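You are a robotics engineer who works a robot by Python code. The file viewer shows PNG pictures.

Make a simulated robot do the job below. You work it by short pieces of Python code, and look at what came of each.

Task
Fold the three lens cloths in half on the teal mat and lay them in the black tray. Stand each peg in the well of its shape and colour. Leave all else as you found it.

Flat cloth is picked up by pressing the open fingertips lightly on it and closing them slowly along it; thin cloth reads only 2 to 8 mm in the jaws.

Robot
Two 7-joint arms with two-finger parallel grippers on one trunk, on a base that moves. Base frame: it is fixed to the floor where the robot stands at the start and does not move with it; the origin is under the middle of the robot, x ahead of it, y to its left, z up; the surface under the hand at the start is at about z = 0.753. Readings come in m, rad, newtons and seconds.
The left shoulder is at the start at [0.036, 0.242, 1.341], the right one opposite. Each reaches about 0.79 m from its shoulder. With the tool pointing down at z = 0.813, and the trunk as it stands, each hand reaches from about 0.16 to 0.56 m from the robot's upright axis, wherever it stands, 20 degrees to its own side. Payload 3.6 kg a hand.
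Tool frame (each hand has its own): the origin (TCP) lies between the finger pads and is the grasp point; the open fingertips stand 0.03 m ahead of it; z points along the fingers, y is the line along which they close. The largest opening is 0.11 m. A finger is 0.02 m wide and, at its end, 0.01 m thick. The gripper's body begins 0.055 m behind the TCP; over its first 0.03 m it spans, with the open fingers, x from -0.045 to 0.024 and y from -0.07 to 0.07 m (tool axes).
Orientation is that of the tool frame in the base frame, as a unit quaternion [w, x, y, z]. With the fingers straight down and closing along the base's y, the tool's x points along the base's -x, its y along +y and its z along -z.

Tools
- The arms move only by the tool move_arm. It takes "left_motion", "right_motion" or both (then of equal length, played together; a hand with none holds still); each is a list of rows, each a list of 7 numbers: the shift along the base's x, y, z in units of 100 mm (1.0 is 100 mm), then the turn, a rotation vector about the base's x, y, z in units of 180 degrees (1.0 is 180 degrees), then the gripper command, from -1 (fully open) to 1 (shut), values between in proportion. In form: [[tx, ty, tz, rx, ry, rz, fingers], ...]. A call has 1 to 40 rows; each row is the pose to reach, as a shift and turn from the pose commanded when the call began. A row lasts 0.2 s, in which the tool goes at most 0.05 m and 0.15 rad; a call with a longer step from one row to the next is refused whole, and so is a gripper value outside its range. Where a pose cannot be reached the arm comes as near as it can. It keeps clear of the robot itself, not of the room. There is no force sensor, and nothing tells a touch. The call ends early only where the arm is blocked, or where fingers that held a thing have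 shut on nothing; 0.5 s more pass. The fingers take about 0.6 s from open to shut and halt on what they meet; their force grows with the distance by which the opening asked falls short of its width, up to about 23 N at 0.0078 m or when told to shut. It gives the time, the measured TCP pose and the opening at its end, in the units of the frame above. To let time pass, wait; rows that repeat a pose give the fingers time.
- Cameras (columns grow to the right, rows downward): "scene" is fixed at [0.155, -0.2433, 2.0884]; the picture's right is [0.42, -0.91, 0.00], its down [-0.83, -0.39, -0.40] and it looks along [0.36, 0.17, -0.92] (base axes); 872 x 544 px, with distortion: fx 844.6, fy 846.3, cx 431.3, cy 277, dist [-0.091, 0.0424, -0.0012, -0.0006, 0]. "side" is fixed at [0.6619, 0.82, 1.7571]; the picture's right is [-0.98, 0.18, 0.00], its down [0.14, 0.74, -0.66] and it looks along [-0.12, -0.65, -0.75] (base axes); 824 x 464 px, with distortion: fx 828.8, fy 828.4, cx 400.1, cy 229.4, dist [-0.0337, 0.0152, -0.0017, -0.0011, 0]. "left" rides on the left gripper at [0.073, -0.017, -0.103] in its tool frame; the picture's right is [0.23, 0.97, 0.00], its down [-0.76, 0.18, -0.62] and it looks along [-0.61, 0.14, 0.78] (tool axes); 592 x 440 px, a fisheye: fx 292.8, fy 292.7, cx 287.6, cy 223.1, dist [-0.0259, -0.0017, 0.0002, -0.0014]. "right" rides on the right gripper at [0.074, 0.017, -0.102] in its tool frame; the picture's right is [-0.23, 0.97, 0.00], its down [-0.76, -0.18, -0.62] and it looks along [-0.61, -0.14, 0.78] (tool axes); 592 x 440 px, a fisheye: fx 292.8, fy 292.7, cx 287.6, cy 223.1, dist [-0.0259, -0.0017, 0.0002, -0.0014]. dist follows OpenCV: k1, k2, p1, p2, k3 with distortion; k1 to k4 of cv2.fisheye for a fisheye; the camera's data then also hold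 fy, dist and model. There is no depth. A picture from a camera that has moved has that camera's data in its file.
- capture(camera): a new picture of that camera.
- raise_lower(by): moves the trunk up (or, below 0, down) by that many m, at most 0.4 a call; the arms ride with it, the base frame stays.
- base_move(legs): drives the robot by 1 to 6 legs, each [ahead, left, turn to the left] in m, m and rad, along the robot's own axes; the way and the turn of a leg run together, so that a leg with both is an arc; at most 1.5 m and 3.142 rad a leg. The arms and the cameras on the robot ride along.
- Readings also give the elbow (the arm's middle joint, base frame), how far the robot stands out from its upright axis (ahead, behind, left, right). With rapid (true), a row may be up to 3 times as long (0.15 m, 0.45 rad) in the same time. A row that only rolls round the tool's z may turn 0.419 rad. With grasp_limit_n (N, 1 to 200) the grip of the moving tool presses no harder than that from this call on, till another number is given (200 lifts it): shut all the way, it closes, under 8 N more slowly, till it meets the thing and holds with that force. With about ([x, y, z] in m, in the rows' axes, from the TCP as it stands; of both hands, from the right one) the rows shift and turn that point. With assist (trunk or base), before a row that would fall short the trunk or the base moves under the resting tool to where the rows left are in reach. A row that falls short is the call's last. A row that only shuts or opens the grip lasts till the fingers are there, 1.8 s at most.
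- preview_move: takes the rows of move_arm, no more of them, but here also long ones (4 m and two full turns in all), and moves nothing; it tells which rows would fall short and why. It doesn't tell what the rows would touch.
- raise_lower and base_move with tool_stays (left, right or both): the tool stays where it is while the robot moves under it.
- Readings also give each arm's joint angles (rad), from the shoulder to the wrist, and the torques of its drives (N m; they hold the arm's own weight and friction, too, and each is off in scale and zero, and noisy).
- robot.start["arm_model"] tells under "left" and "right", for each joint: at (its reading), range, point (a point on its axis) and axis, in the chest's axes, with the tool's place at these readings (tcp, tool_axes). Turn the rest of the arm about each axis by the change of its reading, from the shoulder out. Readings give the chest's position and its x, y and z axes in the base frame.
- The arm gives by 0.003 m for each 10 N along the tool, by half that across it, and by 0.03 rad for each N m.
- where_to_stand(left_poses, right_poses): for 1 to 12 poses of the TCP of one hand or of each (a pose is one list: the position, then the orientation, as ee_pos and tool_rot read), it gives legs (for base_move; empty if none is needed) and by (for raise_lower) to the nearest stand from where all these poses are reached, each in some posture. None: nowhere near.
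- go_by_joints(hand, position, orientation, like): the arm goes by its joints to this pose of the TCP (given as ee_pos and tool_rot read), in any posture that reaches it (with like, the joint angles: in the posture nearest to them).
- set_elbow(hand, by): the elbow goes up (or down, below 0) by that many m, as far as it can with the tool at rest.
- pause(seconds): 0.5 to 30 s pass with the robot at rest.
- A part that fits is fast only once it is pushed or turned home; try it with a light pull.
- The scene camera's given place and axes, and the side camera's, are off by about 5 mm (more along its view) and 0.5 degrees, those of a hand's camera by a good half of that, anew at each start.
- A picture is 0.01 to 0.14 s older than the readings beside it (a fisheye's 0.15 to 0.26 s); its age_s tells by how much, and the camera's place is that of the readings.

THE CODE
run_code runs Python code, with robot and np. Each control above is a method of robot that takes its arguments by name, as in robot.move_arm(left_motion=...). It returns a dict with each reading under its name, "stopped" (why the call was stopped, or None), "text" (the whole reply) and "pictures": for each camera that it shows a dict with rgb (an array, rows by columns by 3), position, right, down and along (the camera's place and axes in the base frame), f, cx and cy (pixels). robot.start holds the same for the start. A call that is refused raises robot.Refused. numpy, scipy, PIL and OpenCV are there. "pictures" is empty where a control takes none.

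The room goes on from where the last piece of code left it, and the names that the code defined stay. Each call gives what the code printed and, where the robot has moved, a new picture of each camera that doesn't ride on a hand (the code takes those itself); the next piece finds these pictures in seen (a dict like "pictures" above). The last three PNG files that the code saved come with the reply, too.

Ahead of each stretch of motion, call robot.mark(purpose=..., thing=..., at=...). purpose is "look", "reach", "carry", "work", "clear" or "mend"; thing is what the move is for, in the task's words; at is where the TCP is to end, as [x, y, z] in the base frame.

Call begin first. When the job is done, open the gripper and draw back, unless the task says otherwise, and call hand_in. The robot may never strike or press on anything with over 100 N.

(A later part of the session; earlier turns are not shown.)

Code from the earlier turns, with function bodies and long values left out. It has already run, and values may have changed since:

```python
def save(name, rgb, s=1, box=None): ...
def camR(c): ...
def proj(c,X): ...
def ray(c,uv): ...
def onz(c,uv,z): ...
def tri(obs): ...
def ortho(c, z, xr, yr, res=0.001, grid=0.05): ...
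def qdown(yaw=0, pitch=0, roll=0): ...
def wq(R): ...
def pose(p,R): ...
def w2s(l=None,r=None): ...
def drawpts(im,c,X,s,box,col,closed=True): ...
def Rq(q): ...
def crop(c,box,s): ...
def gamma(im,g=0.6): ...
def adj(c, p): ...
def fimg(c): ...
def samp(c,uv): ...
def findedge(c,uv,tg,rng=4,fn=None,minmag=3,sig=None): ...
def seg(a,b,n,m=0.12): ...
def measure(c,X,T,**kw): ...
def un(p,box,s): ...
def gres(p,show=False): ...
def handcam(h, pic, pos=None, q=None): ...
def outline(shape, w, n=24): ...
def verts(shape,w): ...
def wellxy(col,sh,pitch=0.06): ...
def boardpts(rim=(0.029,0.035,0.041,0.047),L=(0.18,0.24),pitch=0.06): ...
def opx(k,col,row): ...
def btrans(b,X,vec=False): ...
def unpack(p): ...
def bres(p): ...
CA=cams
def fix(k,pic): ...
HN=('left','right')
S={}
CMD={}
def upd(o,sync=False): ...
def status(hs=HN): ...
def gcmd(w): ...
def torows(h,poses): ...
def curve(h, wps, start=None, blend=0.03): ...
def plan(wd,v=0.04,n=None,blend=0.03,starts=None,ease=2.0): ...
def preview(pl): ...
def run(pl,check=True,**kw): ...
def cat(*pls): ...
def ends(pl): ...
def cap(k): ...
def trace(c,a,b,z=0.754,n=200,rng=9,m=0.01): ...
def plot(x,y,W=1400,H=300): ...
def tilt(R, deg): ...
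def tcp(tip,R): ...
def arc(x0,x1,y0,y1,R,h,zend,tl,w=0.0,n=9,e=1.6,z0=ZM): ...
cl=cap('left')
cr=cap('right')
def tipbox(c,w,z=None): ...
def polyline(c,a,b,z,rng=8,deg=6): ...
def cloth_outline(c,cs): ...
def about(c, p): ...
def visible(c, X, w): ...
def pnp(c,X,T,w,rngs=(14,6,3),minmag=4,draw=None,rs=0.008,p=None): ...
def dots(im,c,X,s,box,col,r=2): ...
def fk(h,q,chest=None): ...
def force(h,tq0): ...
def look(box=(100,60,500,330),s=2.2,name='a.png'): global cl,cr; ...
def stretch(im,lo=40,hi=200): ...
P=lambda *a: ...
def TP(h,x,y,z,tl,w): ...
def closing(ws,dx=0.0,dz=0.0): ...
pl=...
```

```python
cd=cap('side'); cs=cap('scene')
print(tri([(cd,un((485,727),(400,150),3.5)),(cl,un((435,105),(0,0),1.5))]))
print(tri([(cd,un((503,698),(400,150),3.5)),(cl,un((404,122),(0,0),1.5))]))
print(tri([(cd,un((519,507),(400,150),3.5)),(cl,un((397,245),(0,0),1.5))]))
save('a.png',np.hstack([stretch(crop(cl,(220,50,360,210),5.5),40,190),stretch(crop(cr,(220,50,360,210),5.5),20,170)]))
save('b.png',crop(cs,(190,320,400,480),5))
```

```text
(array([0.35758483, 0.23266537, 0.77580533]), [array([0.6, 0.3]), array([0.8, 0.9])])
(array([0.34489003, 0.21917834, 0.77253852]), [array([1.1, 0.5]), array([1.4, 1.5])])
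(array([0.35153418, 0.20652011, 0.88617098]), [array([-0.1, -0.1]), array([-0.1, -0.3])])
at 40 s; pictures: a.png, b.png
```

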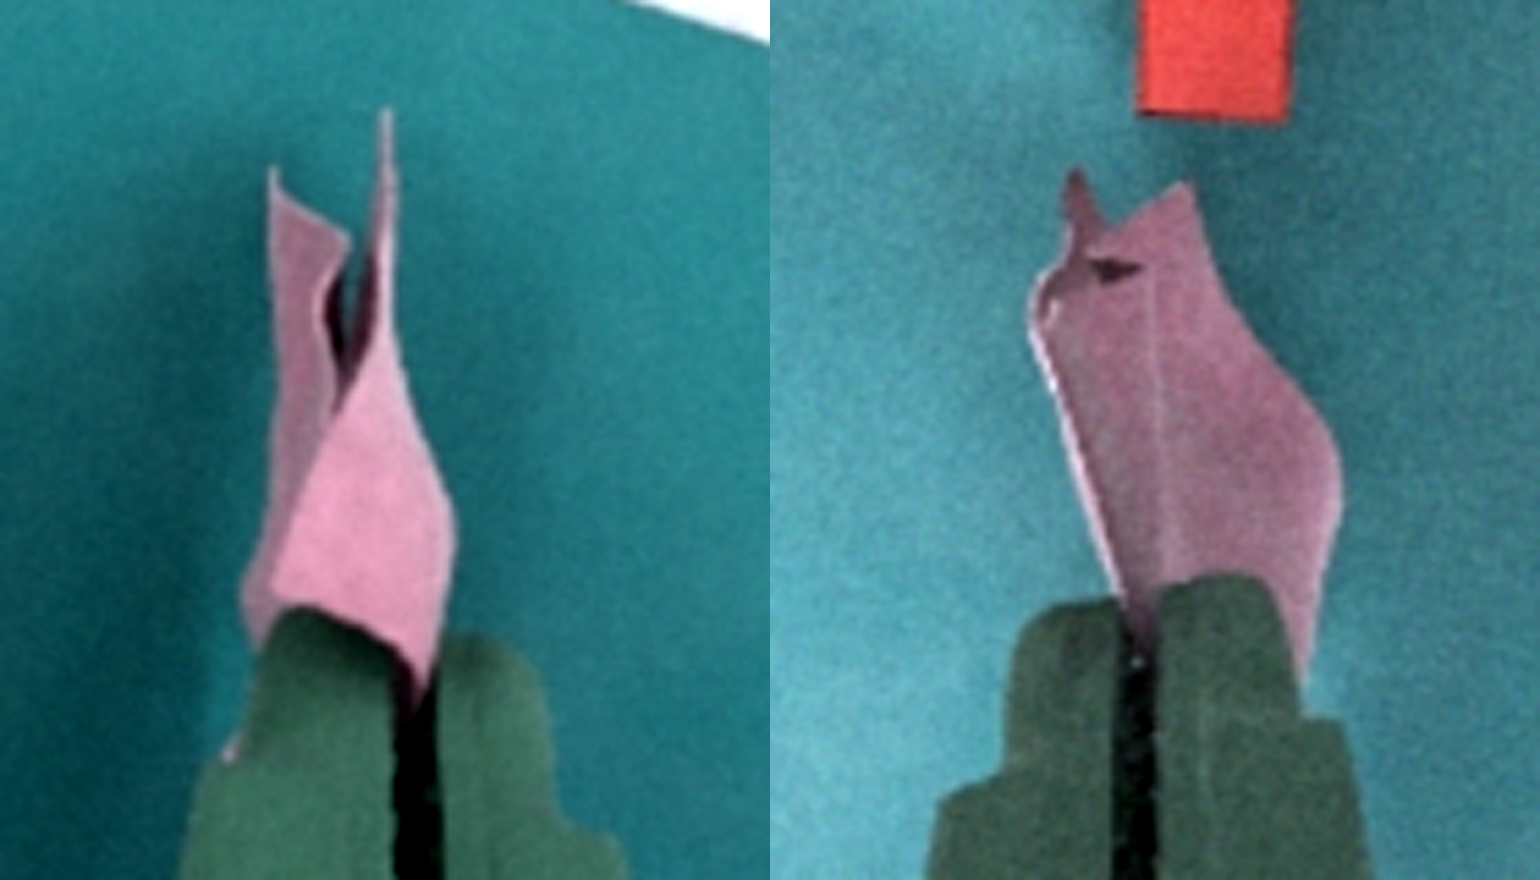

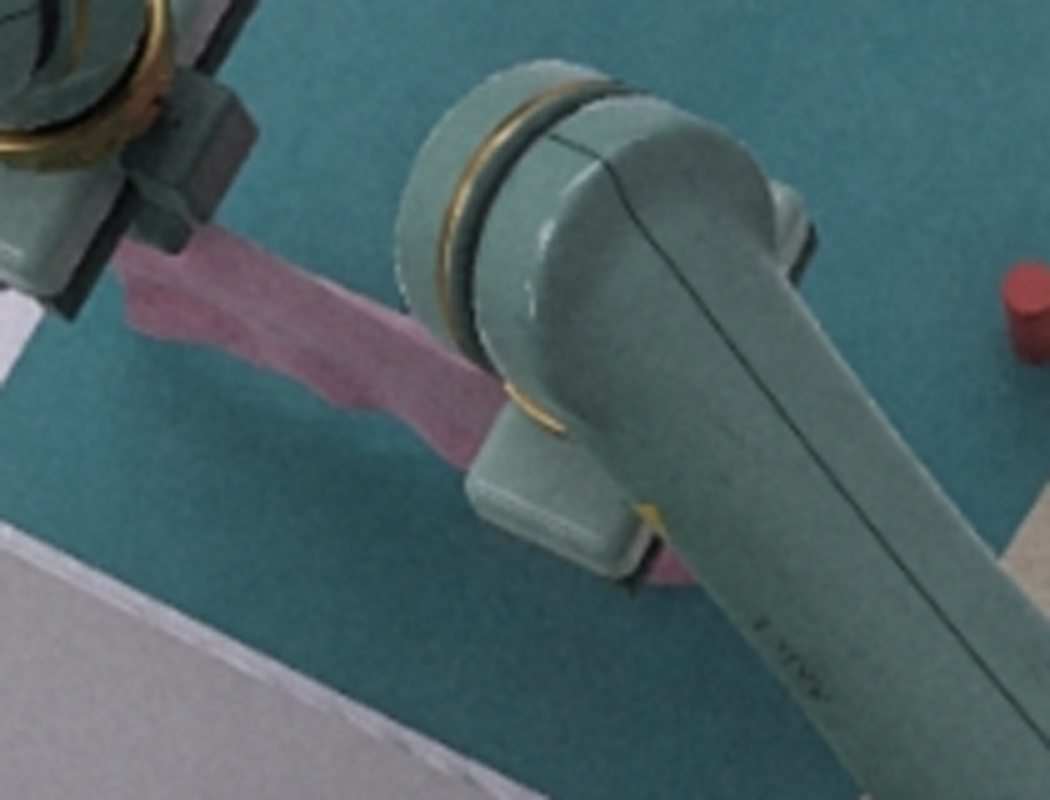

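```python
ZT={'left':0.754,'right':0.756}
def lay(h,x0,y,sgn,Lh,z0,tl0,tl1,hend=0.012,k=1.2,y1=None):
    o=[]
    hs=[Lh-0.002,Lh-0.014,Lh*0.6,Lh*0.35,hend]
    for hh in hs:
        u=(Lh-hh)/(Lh-hend); dx=(Lh-hh)*k+0.006*np.sin(np.pi*u)
        o.append(TP(h,x0+sgn*dx,y if y1 is None else y+(y1-y)*u,z0+hh,tl0+(tl1-tl0)*u,0.0))
    return o
robot.mark(purpose='work',thing='pink lens cloth, lay it folded on the mat',at=[0.48,0.198,0.795])
pl=plan({'left':lay('left',0.367,0.198,1,0.10,ZT['left'],0,-15),'right':lay('right',0.367,0.017,1,0.10,ZT['right'],0,-15)},v=0.018,blend=0.008)
print(len(pl['left']),preview(pl))
run(pl); status()
look((60,20,540,330),1.85)
save('b.png',np.vstack([stretch(ortho(c,0.756,(0.33,0.53),(-0.06,0.28),0.00028,0.02),30,200) for c in (cl,cr)]))
```

```text
11 every row is in reach
t 42.2 stopped None base [-0.0387, 0.0975, -0.002] chest [0.0131, 0.102, 1.2016] [0.9909, -0.0012, -0.1348]
left [0.4801, 0.1985, 0.7945] err mm [-0.3  0.5 -0.5] deg [-0.1 -0.1 -0.2] w 0.0022 elbow [0.3, 0.3658, 1.036] 
   q [1.122, 0.159, -1.197, 0.939, 1.784, -1.99, -0.209] tq [14.97, -1.98, 5.82, 3.86, 0.24, -0.04, 0.17]
right [0.4804, 0.0177, 0.7966] err mm [ 0.   0.7 -0.4] deg [-0.4 -0.3 -0. ] w 0.0022 elbow [0.26, -0.0882, 0.9901] 
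   q [0.874, -0.131, -0.405, 0.909, 2.506, 2.398, 1.079] tq [15.19, -1.48, -1.44, 6.36, -0.09, 0.31, -0.03]
at 42 s; pictures: scene, side, a.png, b.png
```

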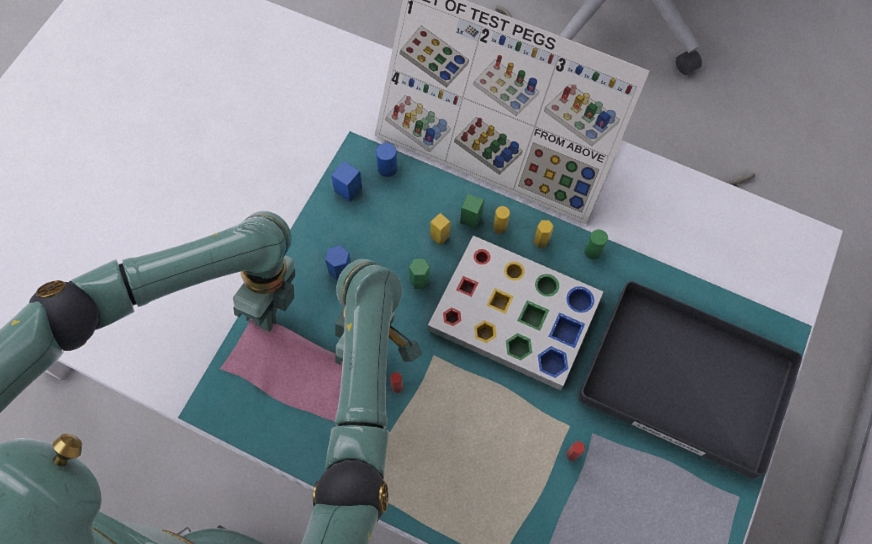

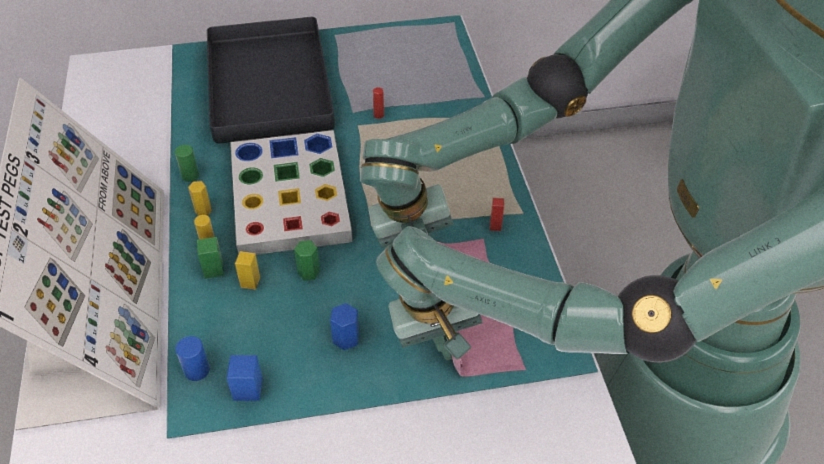

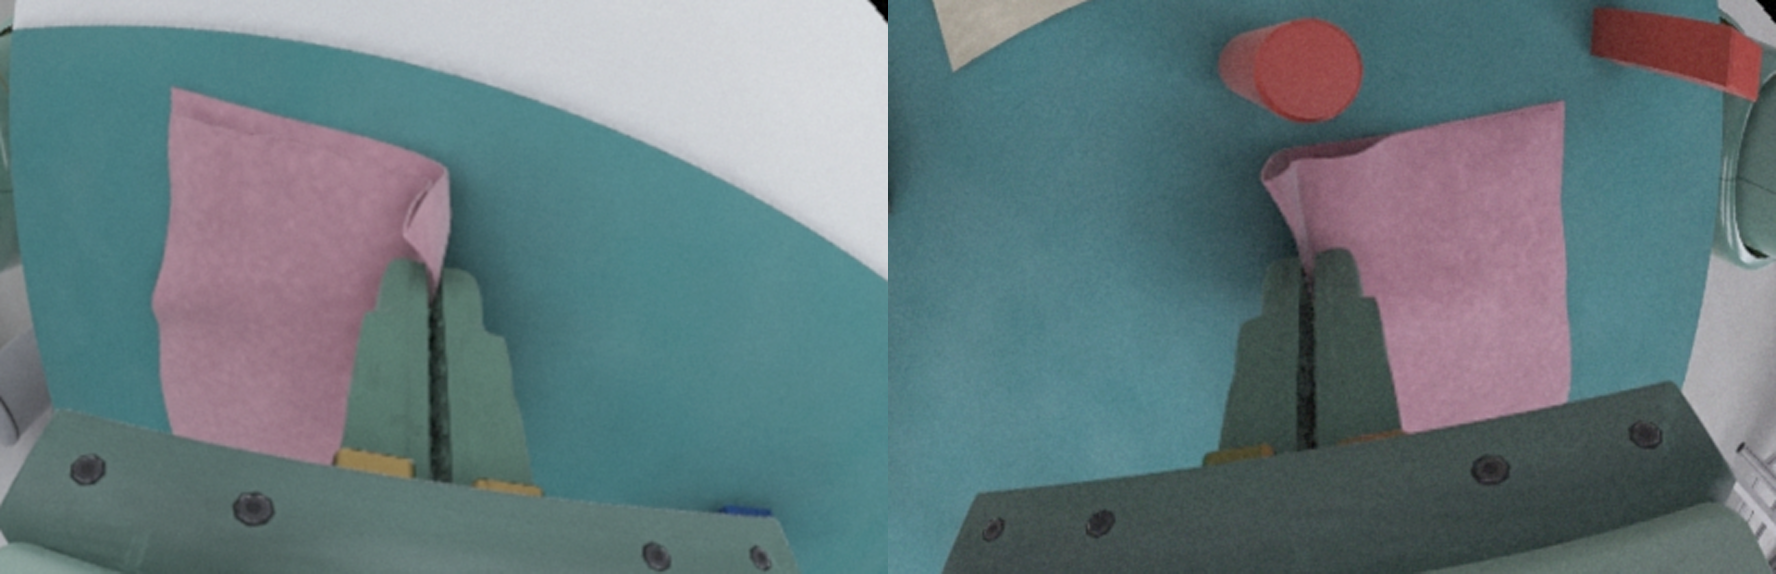

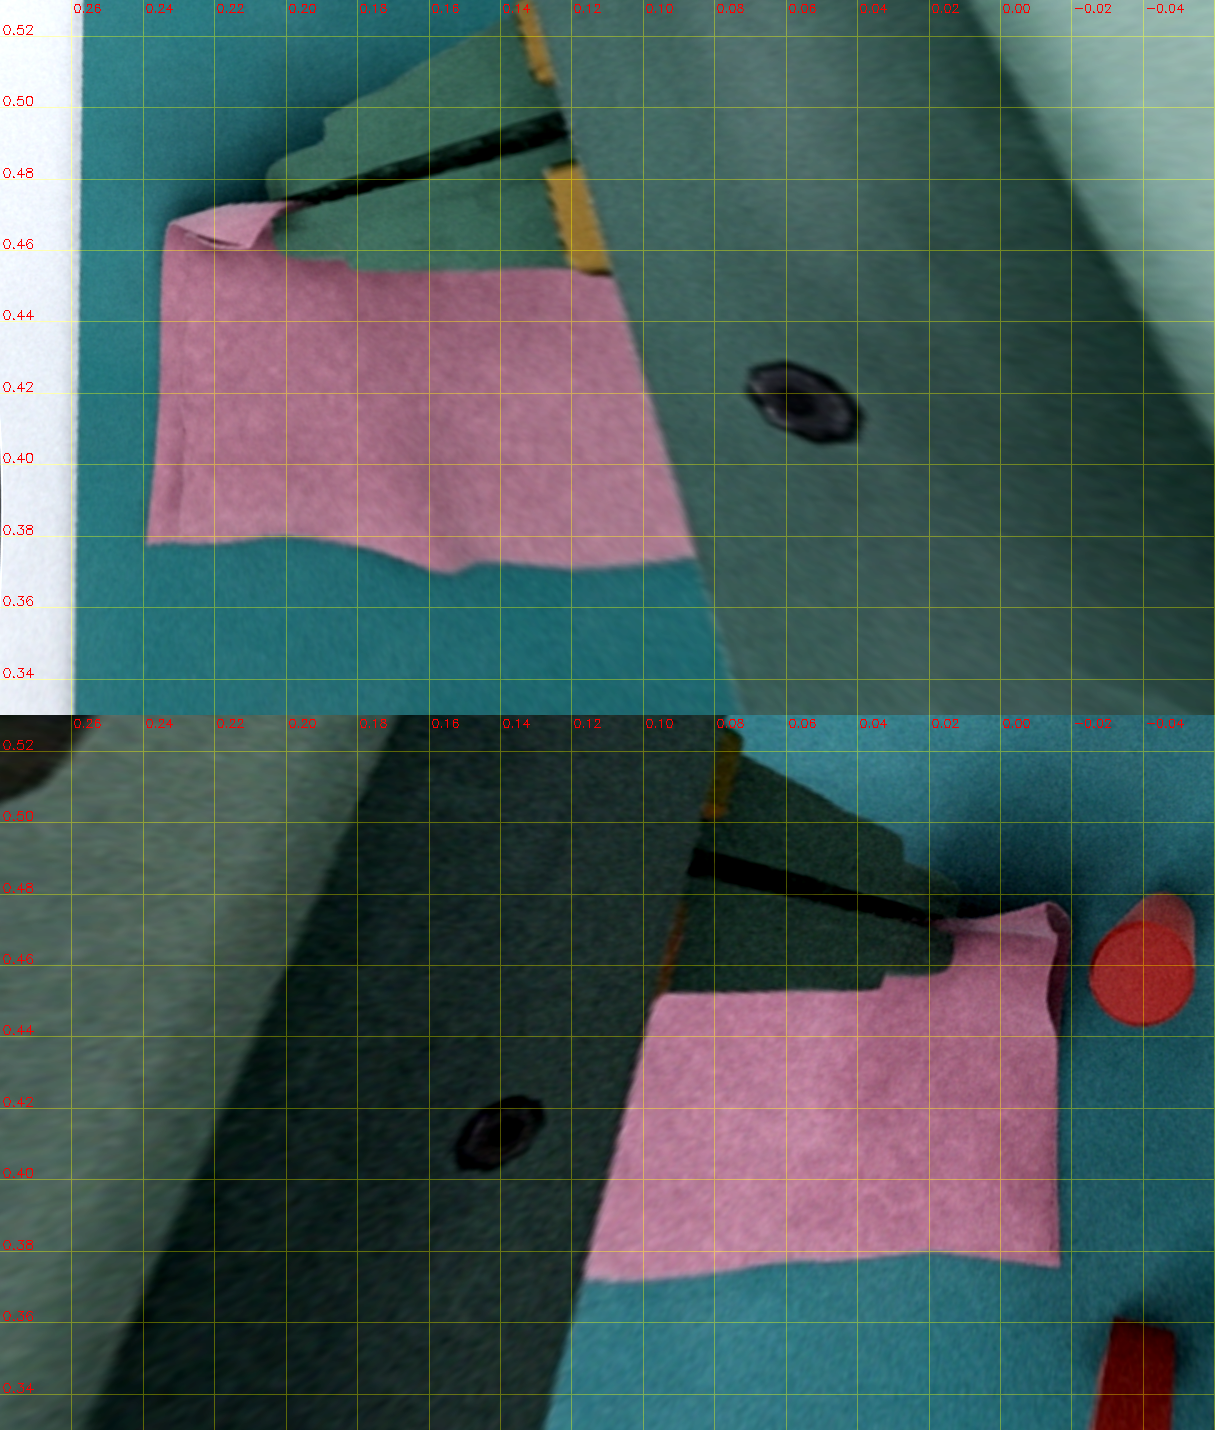

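```python
robot.mark(purpose='work',thing='pink lens cloth, let the crease down on the mat',at=[0.498,0.198,0.797])
pl=plan({'left':[TP('left',0.498,0.198,0.767,0,0.040)],'right':[TP('right',0.498,0.017,0.769,0,0.040)]},n=5)
run(pl); status()
look((130,20,470,280),2.6)
save('b.png',np.vstack([stretch(ortho(c,0.756,(0.35,0.55),(-0.06,0.28),0.00028,0.02),30,200) for c in (cl,cr)]))
```

```text
t 43.6 stopped None base [-0.0386, 0.0975, -0.002] chest [0.0134, 0.102, 1.2015] [0.9908, -0.0012, -0.135]
left [0.4985, 0.1982, 0.7959] err mm [ 0.5  0.2 -1.1] deg [-0.1  0.2  0. ] w 0.0403 elbow [0.2901, 0.3952, 1.028] 
   q [1.086, 0.253, -1.216, 1.173, 1.518, -1.796, -0.173] tq [14.23, -1.48, 7.47, 3.84, 0.21, 0.02, 0.0]
right [0.4987, 0.0167, 0.7989] err mm [ 0.7 -0.3 -0.1] deg [-0.2 -0.4 -0. ] w 0.04 elbow [0.229, -0.0879, 0.961] 
   q [0.735, -0.136, -0.356, 1.164, 2.449, 2.204, 1.176] tq [14.87, -2.19, -1.56, 6.22, 0.0, 0.22, -0.08]
at 44 s; pictures: scene, side, a.png, b.png
```

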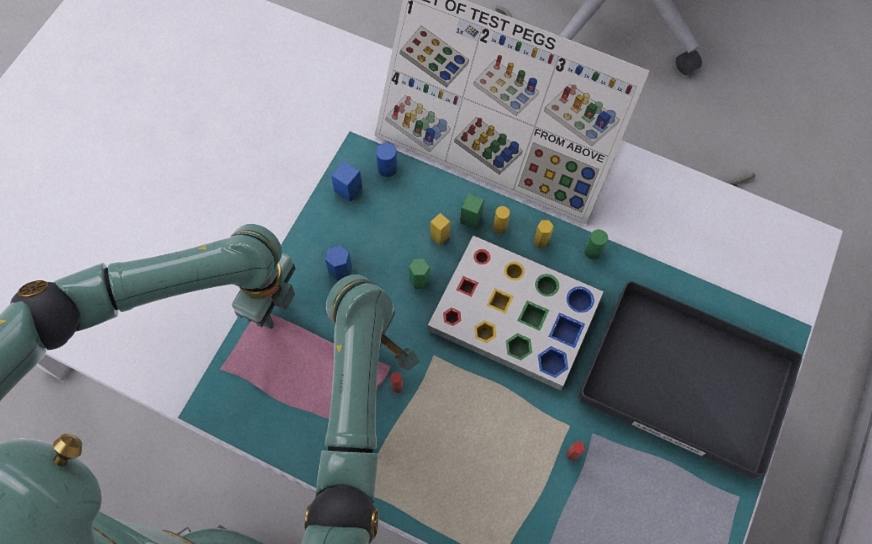

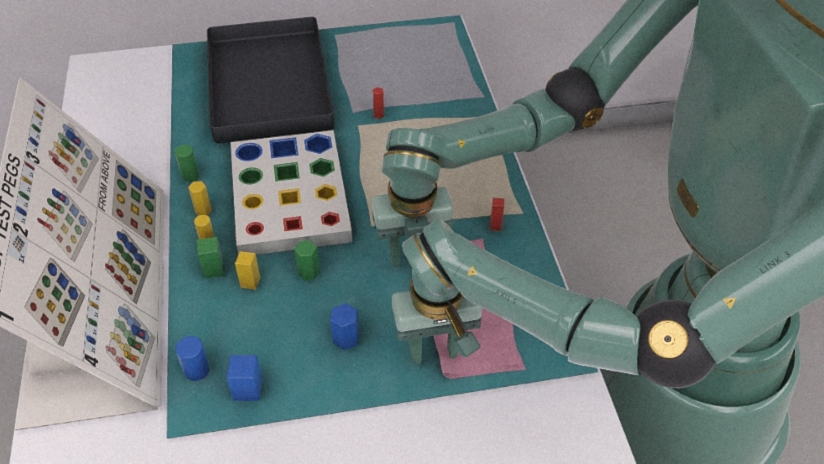

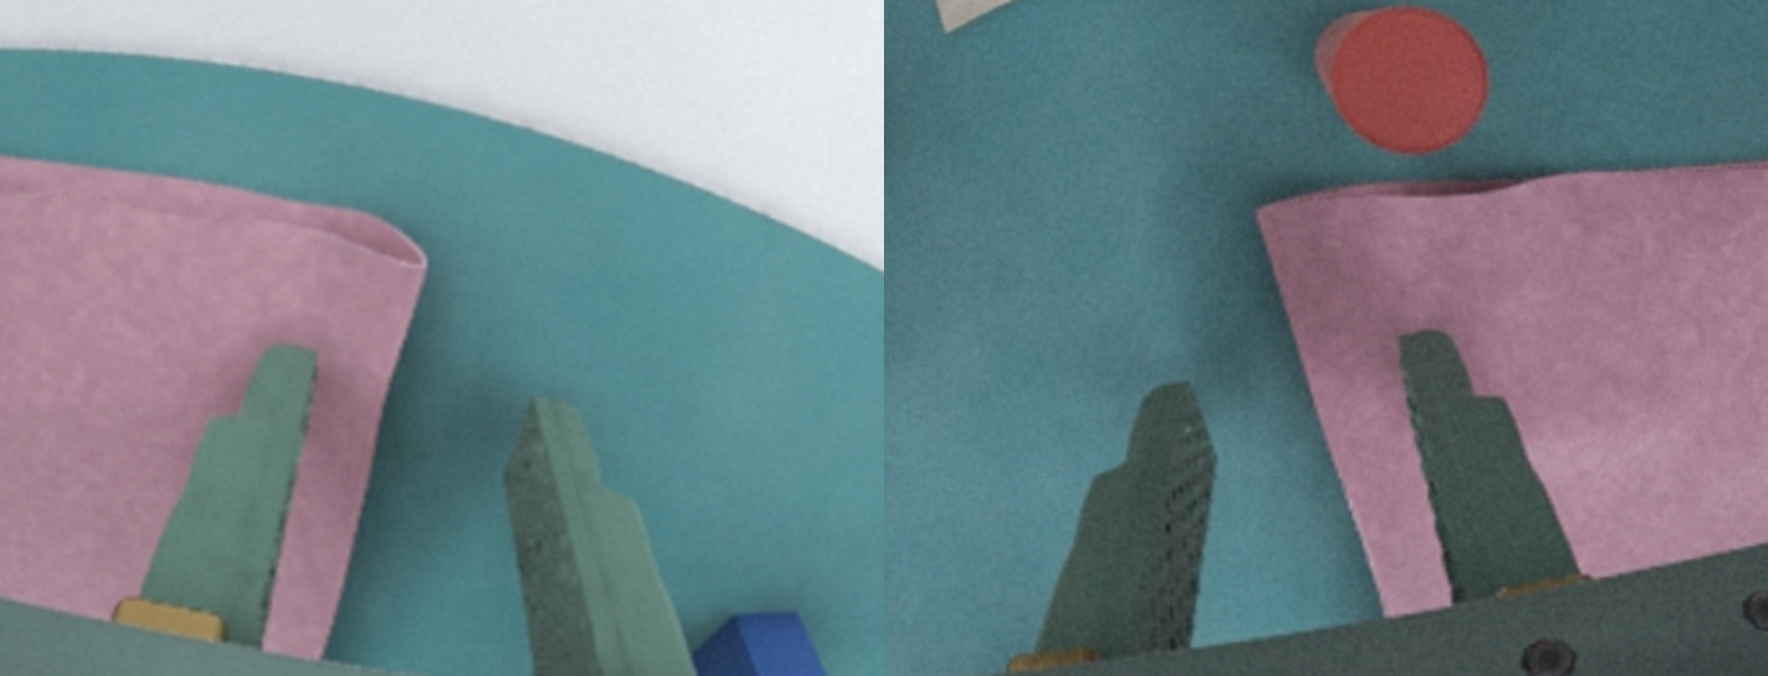

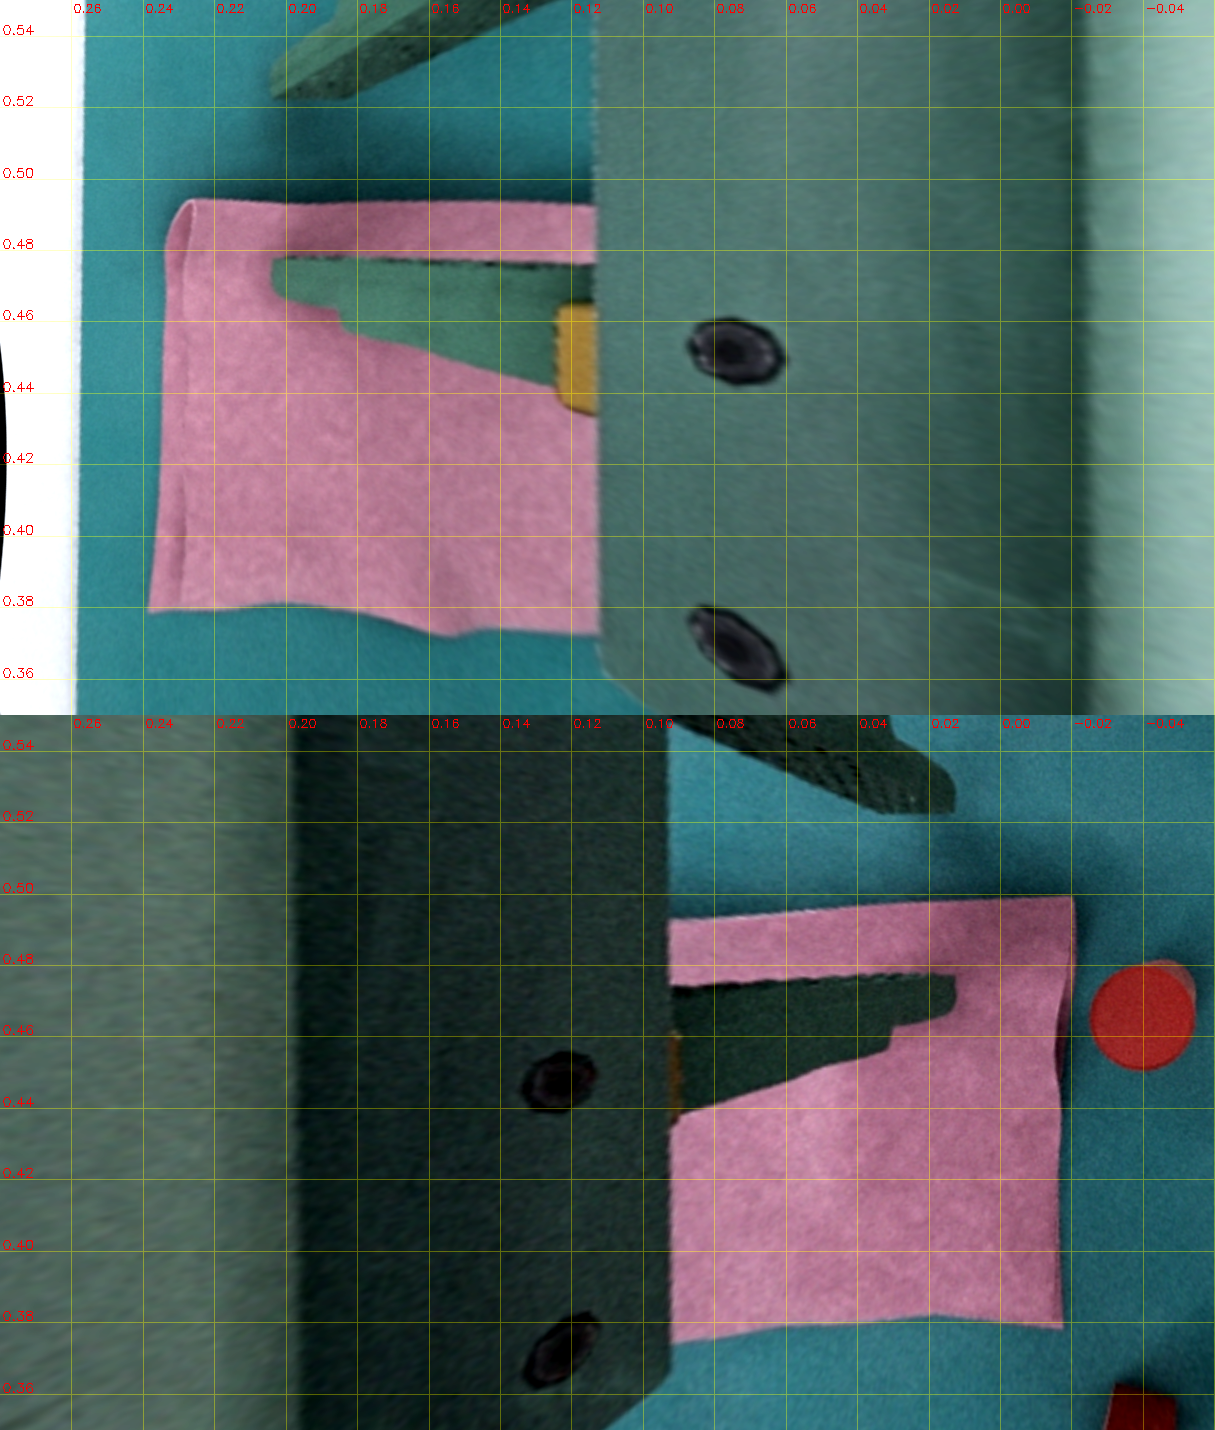

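```python
robot.mark(purpose='reach',thing='folded pink lens cloth, crease',at=[0.472,0.198,0.782])
pl=plan({'left':[TP('left',0.487,0.198,0.764,0,0.034),TP('left',0.487,0.198,0.752,0,0.034)],'right':[TP('right',0.490,0.017,0.766,0,0.034),TP('right',0.490,0.017,0.754,0,0.034)]},n=4,blend=0.003)
def closerows(st,ws,k=0.44):
    # near finger stays put: the hand follows the closing
    return {h:[(s[0]+np.array([-k*(s[2]-w),0,0]),s[1],w) for w in ws] for h,s in st.items()}
pc=closerows(ends(pl),[0.030,0.025,0.020,0.015,0.009,0.0])
run(cat(pl,pc)); status()
look((130,20,470,280),2.6)
cs=cap('scene'); cd=cap('side')
save('b.png',np.vstack([gamma(ortho(c,0.793,(0.53,0.83),(-0.68,-0.27),0.0004,0.02),0.55) for c in (cs,cd)]))
```

```text
t 46.0 stopped None base [-0.0386, 0.0975, -0.002] chest [0.0132, 0.102, 1.2016] [0.9909, -0.0012, -0.1348]
left [0.4732, 0.1972, 0.7839] err mm [ 1.2 -0.8  1.9] deg [-0.2 -0.3 -0.2] w 0.0022 elbow [0.2791, 0.4089, 1.0159] 
   q [1.035, 0.3, -1.239, 1.293, 1.487, -1.785, -0.105] tq [10.14, -0.34, 4.67, 2.99, 0.64, -0.53, 0.13]
right [0.4772, 0.0182, 0.7865] err mm [2.2 1.2 2.5] deg [-0.2 -0.8  0.3] w 0.0022 elbow [0.2081, -0.09, 0.944] 
   q [0.649, -0.127, -0.367, 1.26, 2.424, 2.215, 1.173] tq [9.09, -0.73, -1.73, 3.69, -0.17, 0.8, -0.03]
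at 46 s; pictures: scene, side, a.png, b.png
```

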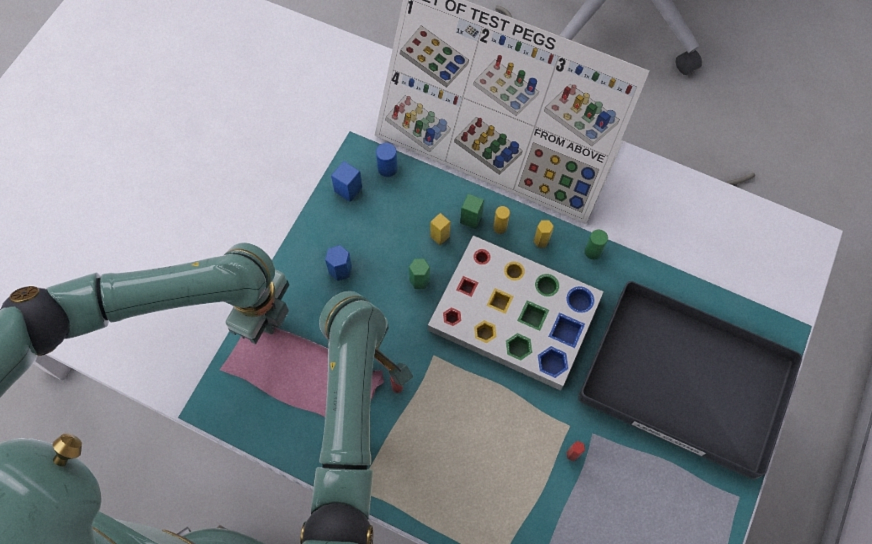

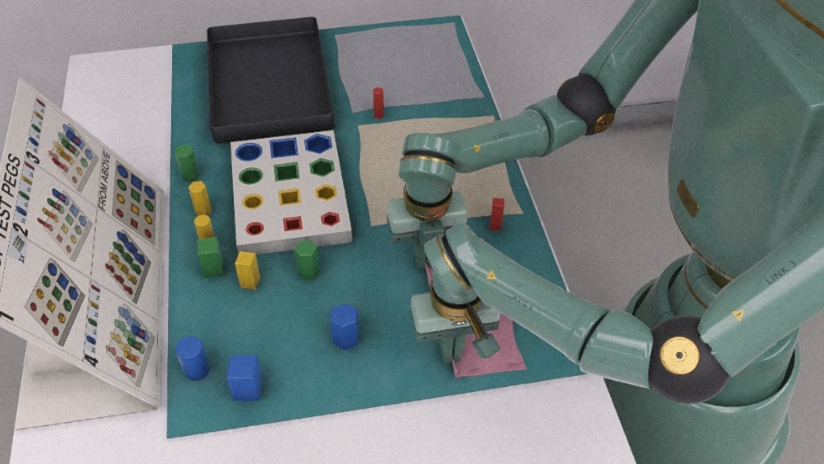

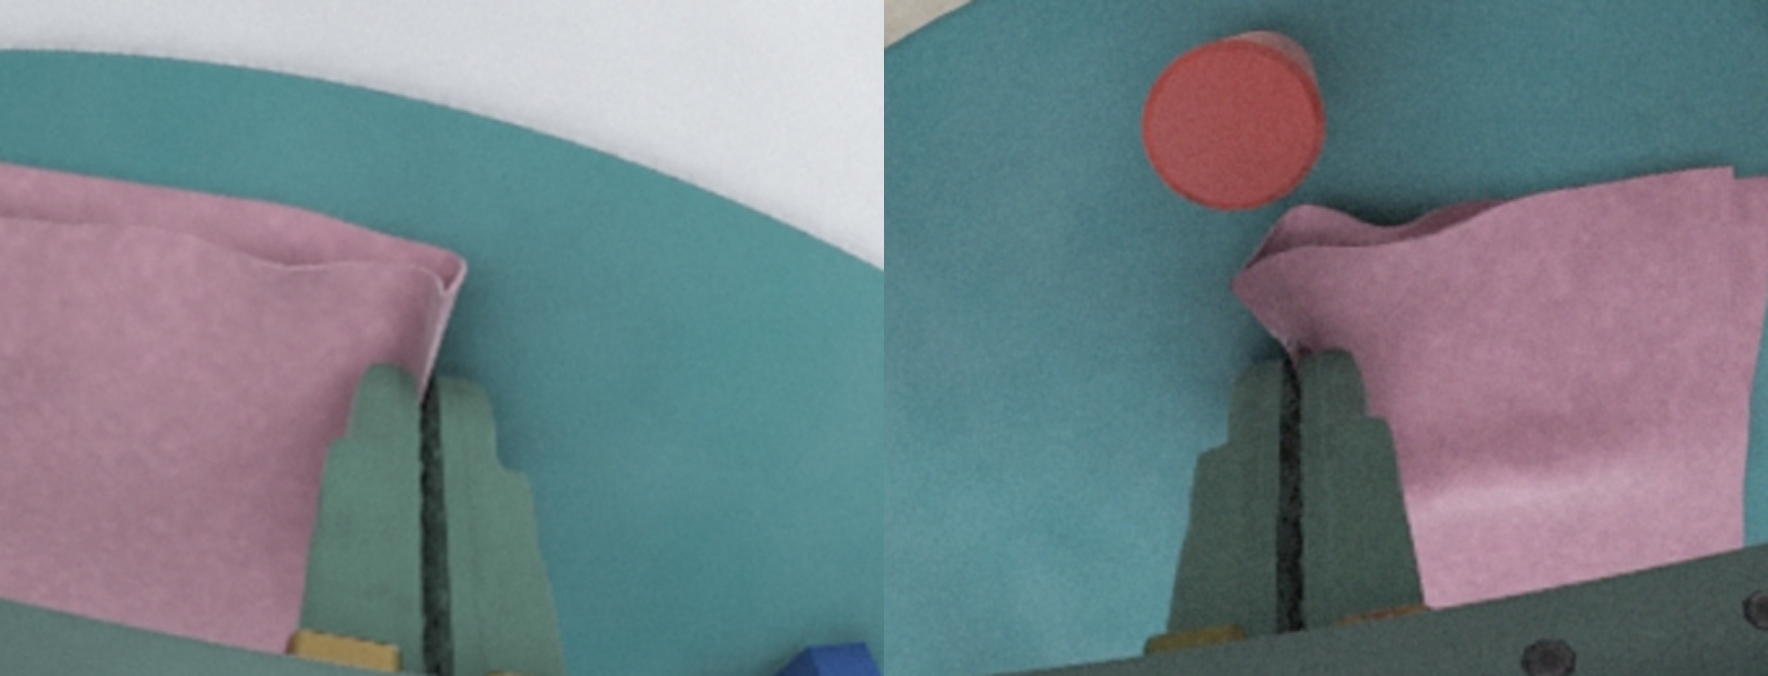

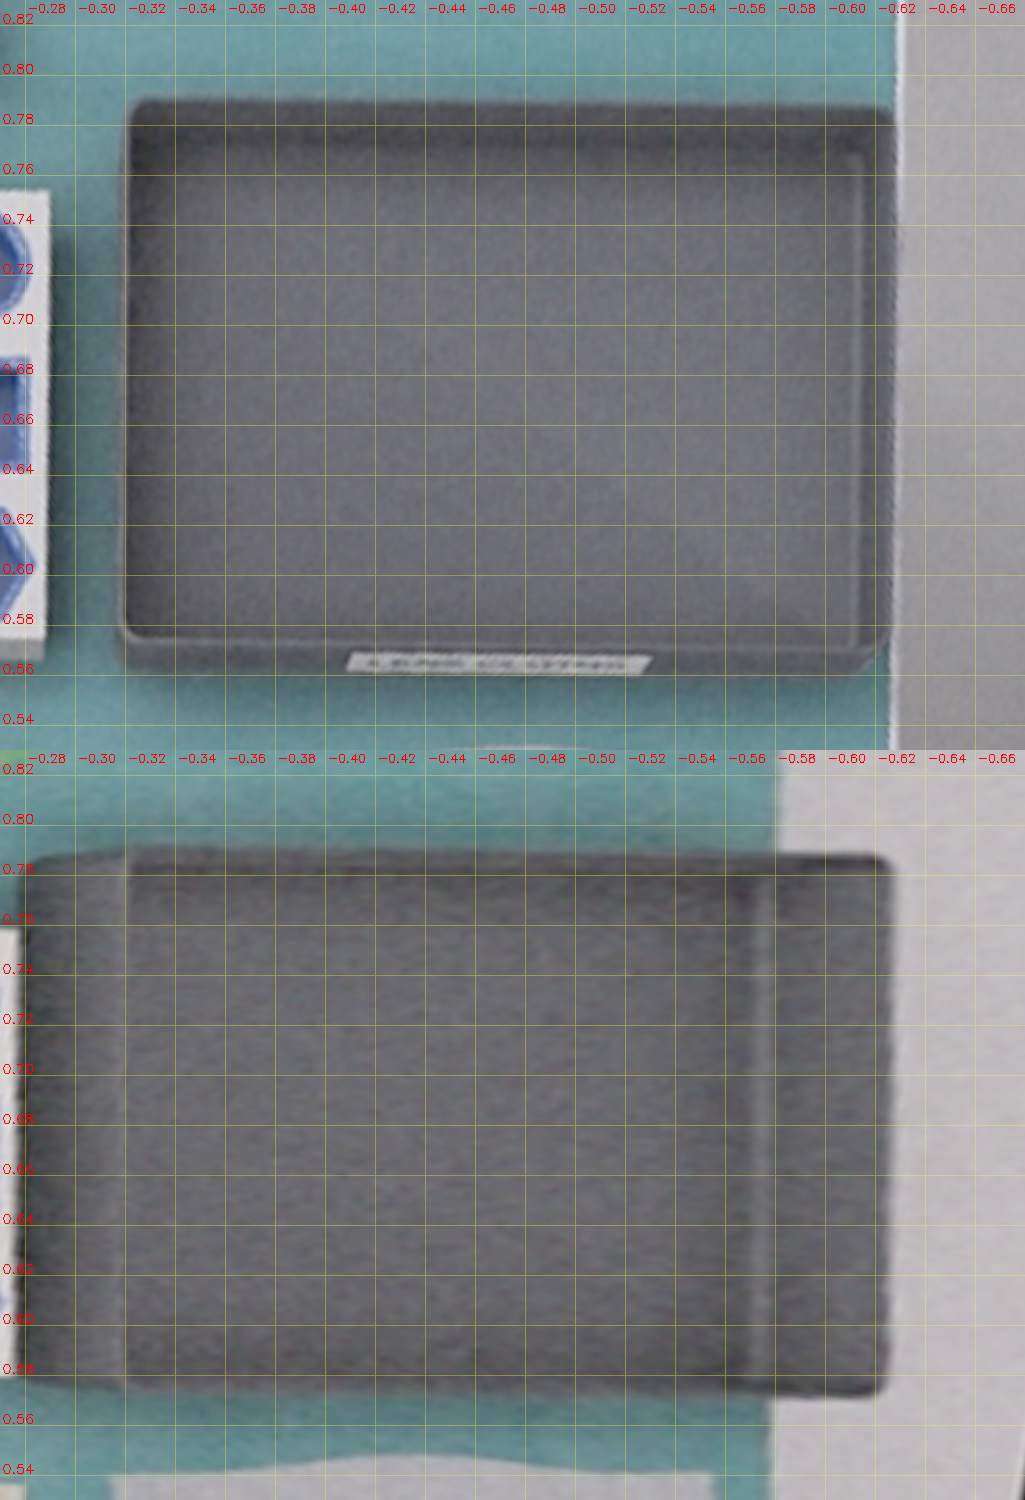

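```python
print('wall',onz(cs,[(845,440),(826,530),(870,330)],0.0))
print('wall side',onz(cd,[(560,133),(640,124)],0.0))
save('a.png',np.hstack([gamma(crop(CA['right'],(0,0,150,150),5)),gamma(crop(cs,(0,290,150,440),5))]))
cl=cap('left'); cr=cap('right')
save('b.png',np.hstack([gamma(crop(cl,(0,0,592,440),1.5)),gamma(crop(cr,(0,0,592,440),1.5))]))
save('c.png',gamma(crop(cd,(440,0,720,260),4)))
```

```text
wall [[ 0.99978178 -1.02649718  0.        ]
 [ 0.76212606 -1.04018681  0.        ]
 [ 1.32064054 -1.01534056  0.        ]]
wall side [[-1.92670152e-01 -1.02874094e+00  0.00000000e+00]
 [-4.59472959e-01 -1.02315635e+00  2.22044605e-16]]
at 46 s; pictures: a.png, b.png, c.png
```

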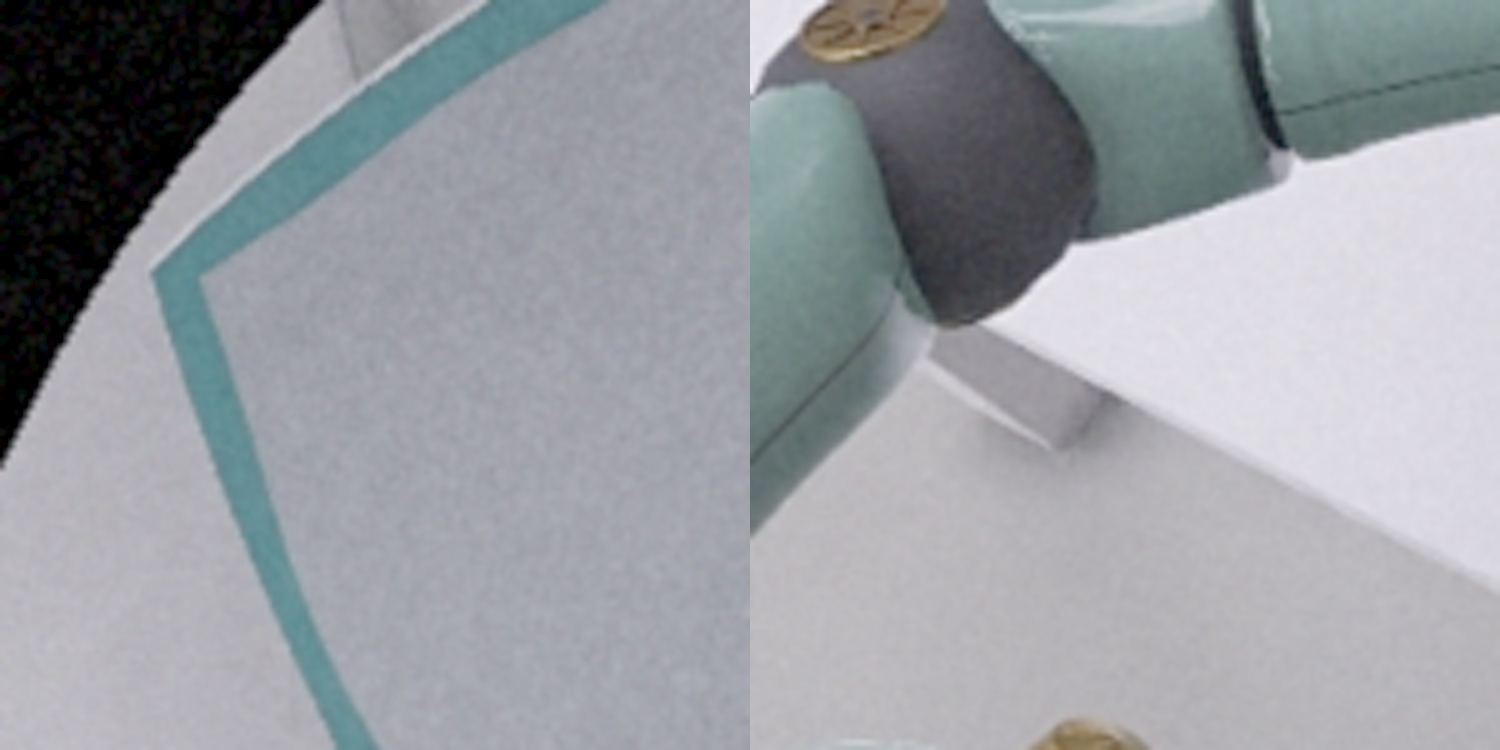

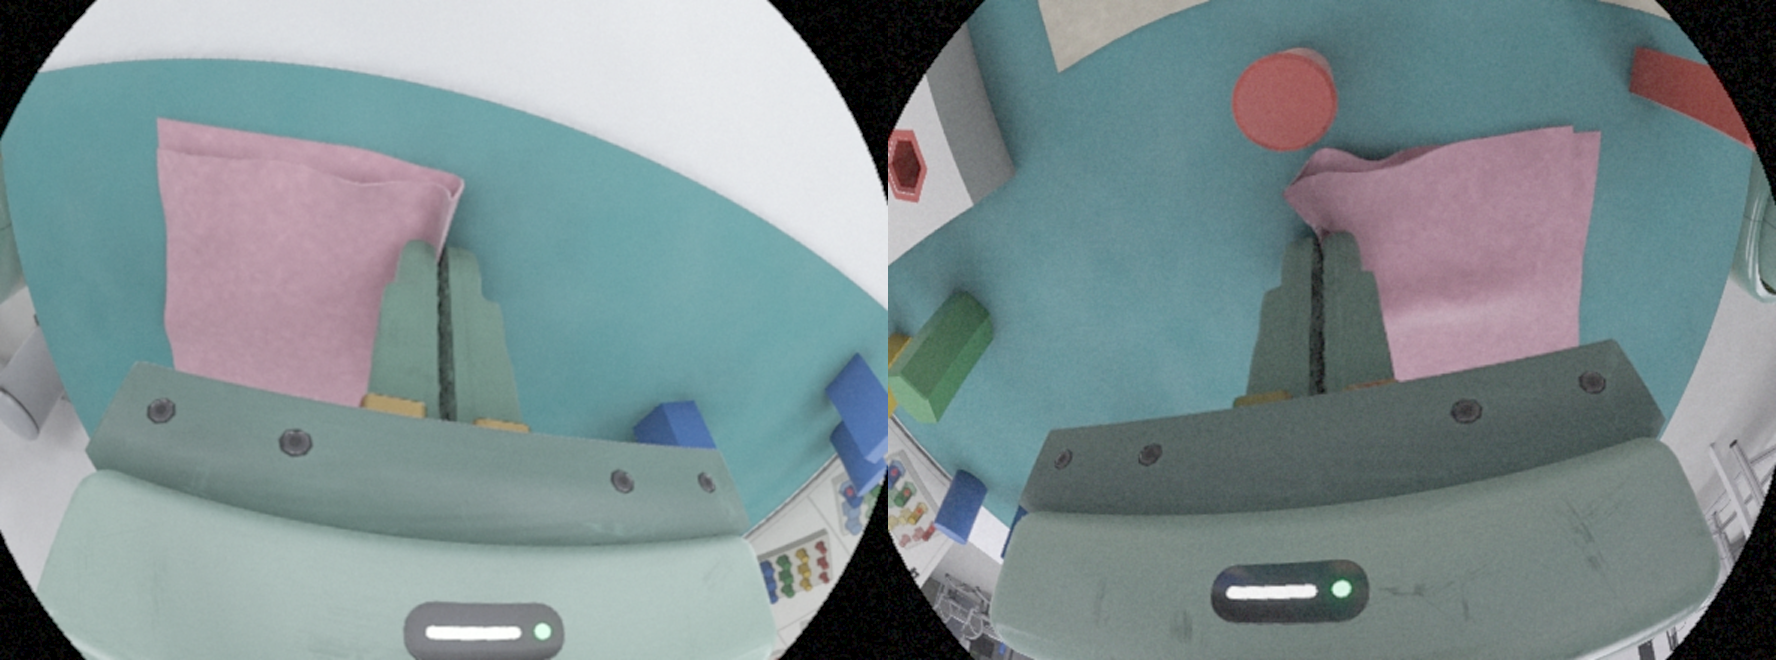

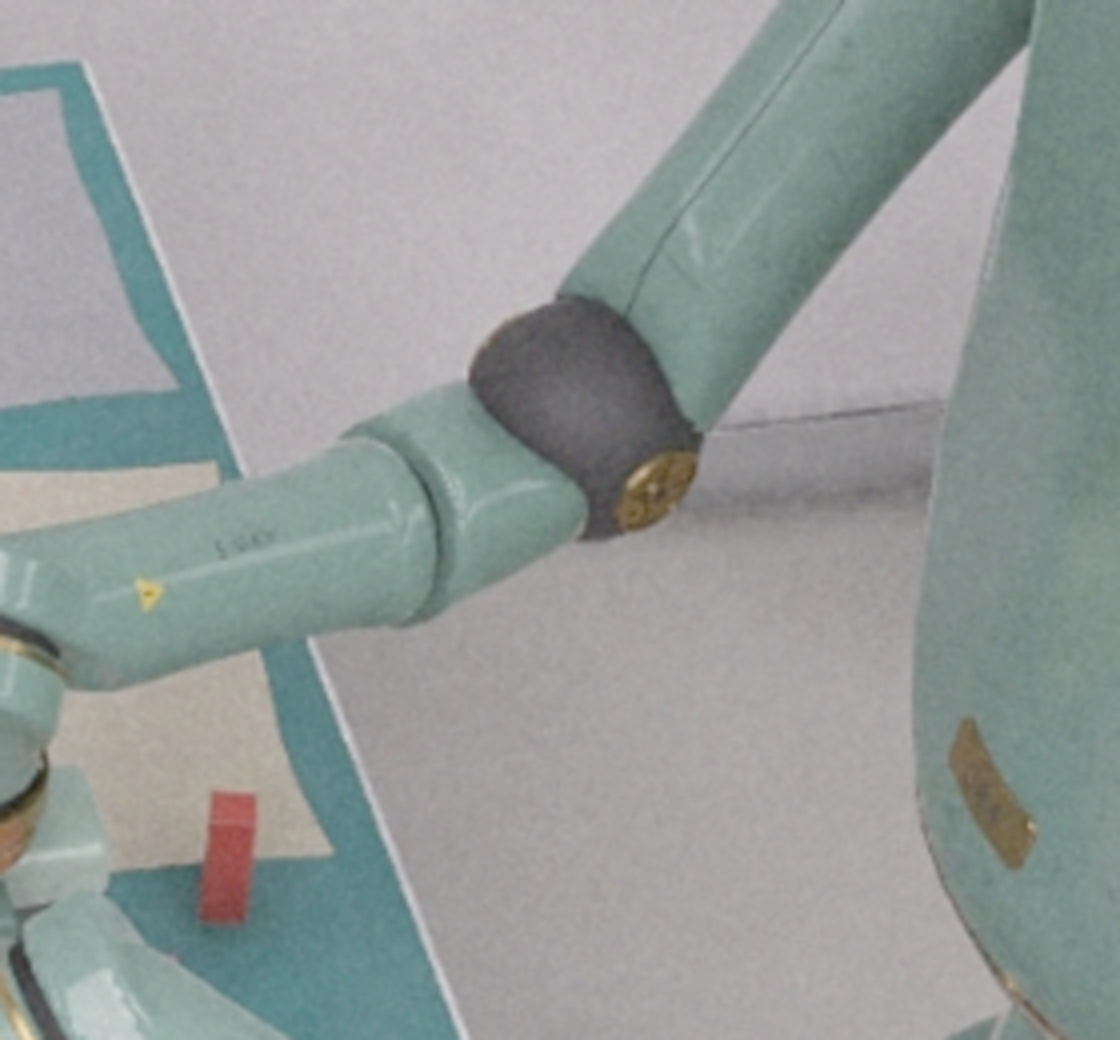

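```python
print('left leg foot',onz(cs,[un((1057-750,450),(0,290),5),un((1110-750,400),(0,290),5)],0.0))
print('table left edge',onz(CA['scene'],[(1,77),(63,1)],0.75))
c=CA['right']
for uv in [un((327,2),(0,0),5),un((357,78),(0,0),5)]:
    print([np.round(onz(c,uv,z),3) for z in (0.0,0.2,0.4,0.6,0.7)])
box=(560,200,824,464)
im=gamma(crop(CA['side'],box,3.4)); t=np.linspace(0,2*np.pi,80)
for z,r,col in [(0.05,0.27,(255,0,0)),(0.15,0.27,(0,255,0)),(0.25,0.27,(0,0,255))]:
    drawpts(im,CA['side'],np.stack([r*np.cos(t),r*np.sin(t),z+0*t],-1),3.4,box,col)
save('a.png',np.hstack([im,gamma(crop(cd,box,3.4))]))
save('b.png',gamma(crop(cs,(100,420,420,544),5)))
```

```text
left leg foot [[0.29611462 0.86506444 0.        ]
 [0.33076988 0.85488948 0.        ]]
table left edge [[0.70123927 0.92911144 0.75      ]
 [0.90896625 0.92666288 0.75      ]]
[array([-0.14 , -1.105,  0.   ]), array([-0.042, -0.951,  0.2  ]), array([ 0.056, -0.797,  0.4  ]), array([ 0.154, -0.643,  0.6  ]), array([ 0.203, -0.565,  0.7  ])]
[array([-0.04 , -1.093,  0.   ]), array([ 0.041, -0.941,  0.2  ]), array([ 0.121, -0.789,  0.4  ]), array([ 0.201, -0.637,  0.6  ]), array([ 0.241, -0.561,  0.7  ])]
at 46 s; pictures: a.png, b.png
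```

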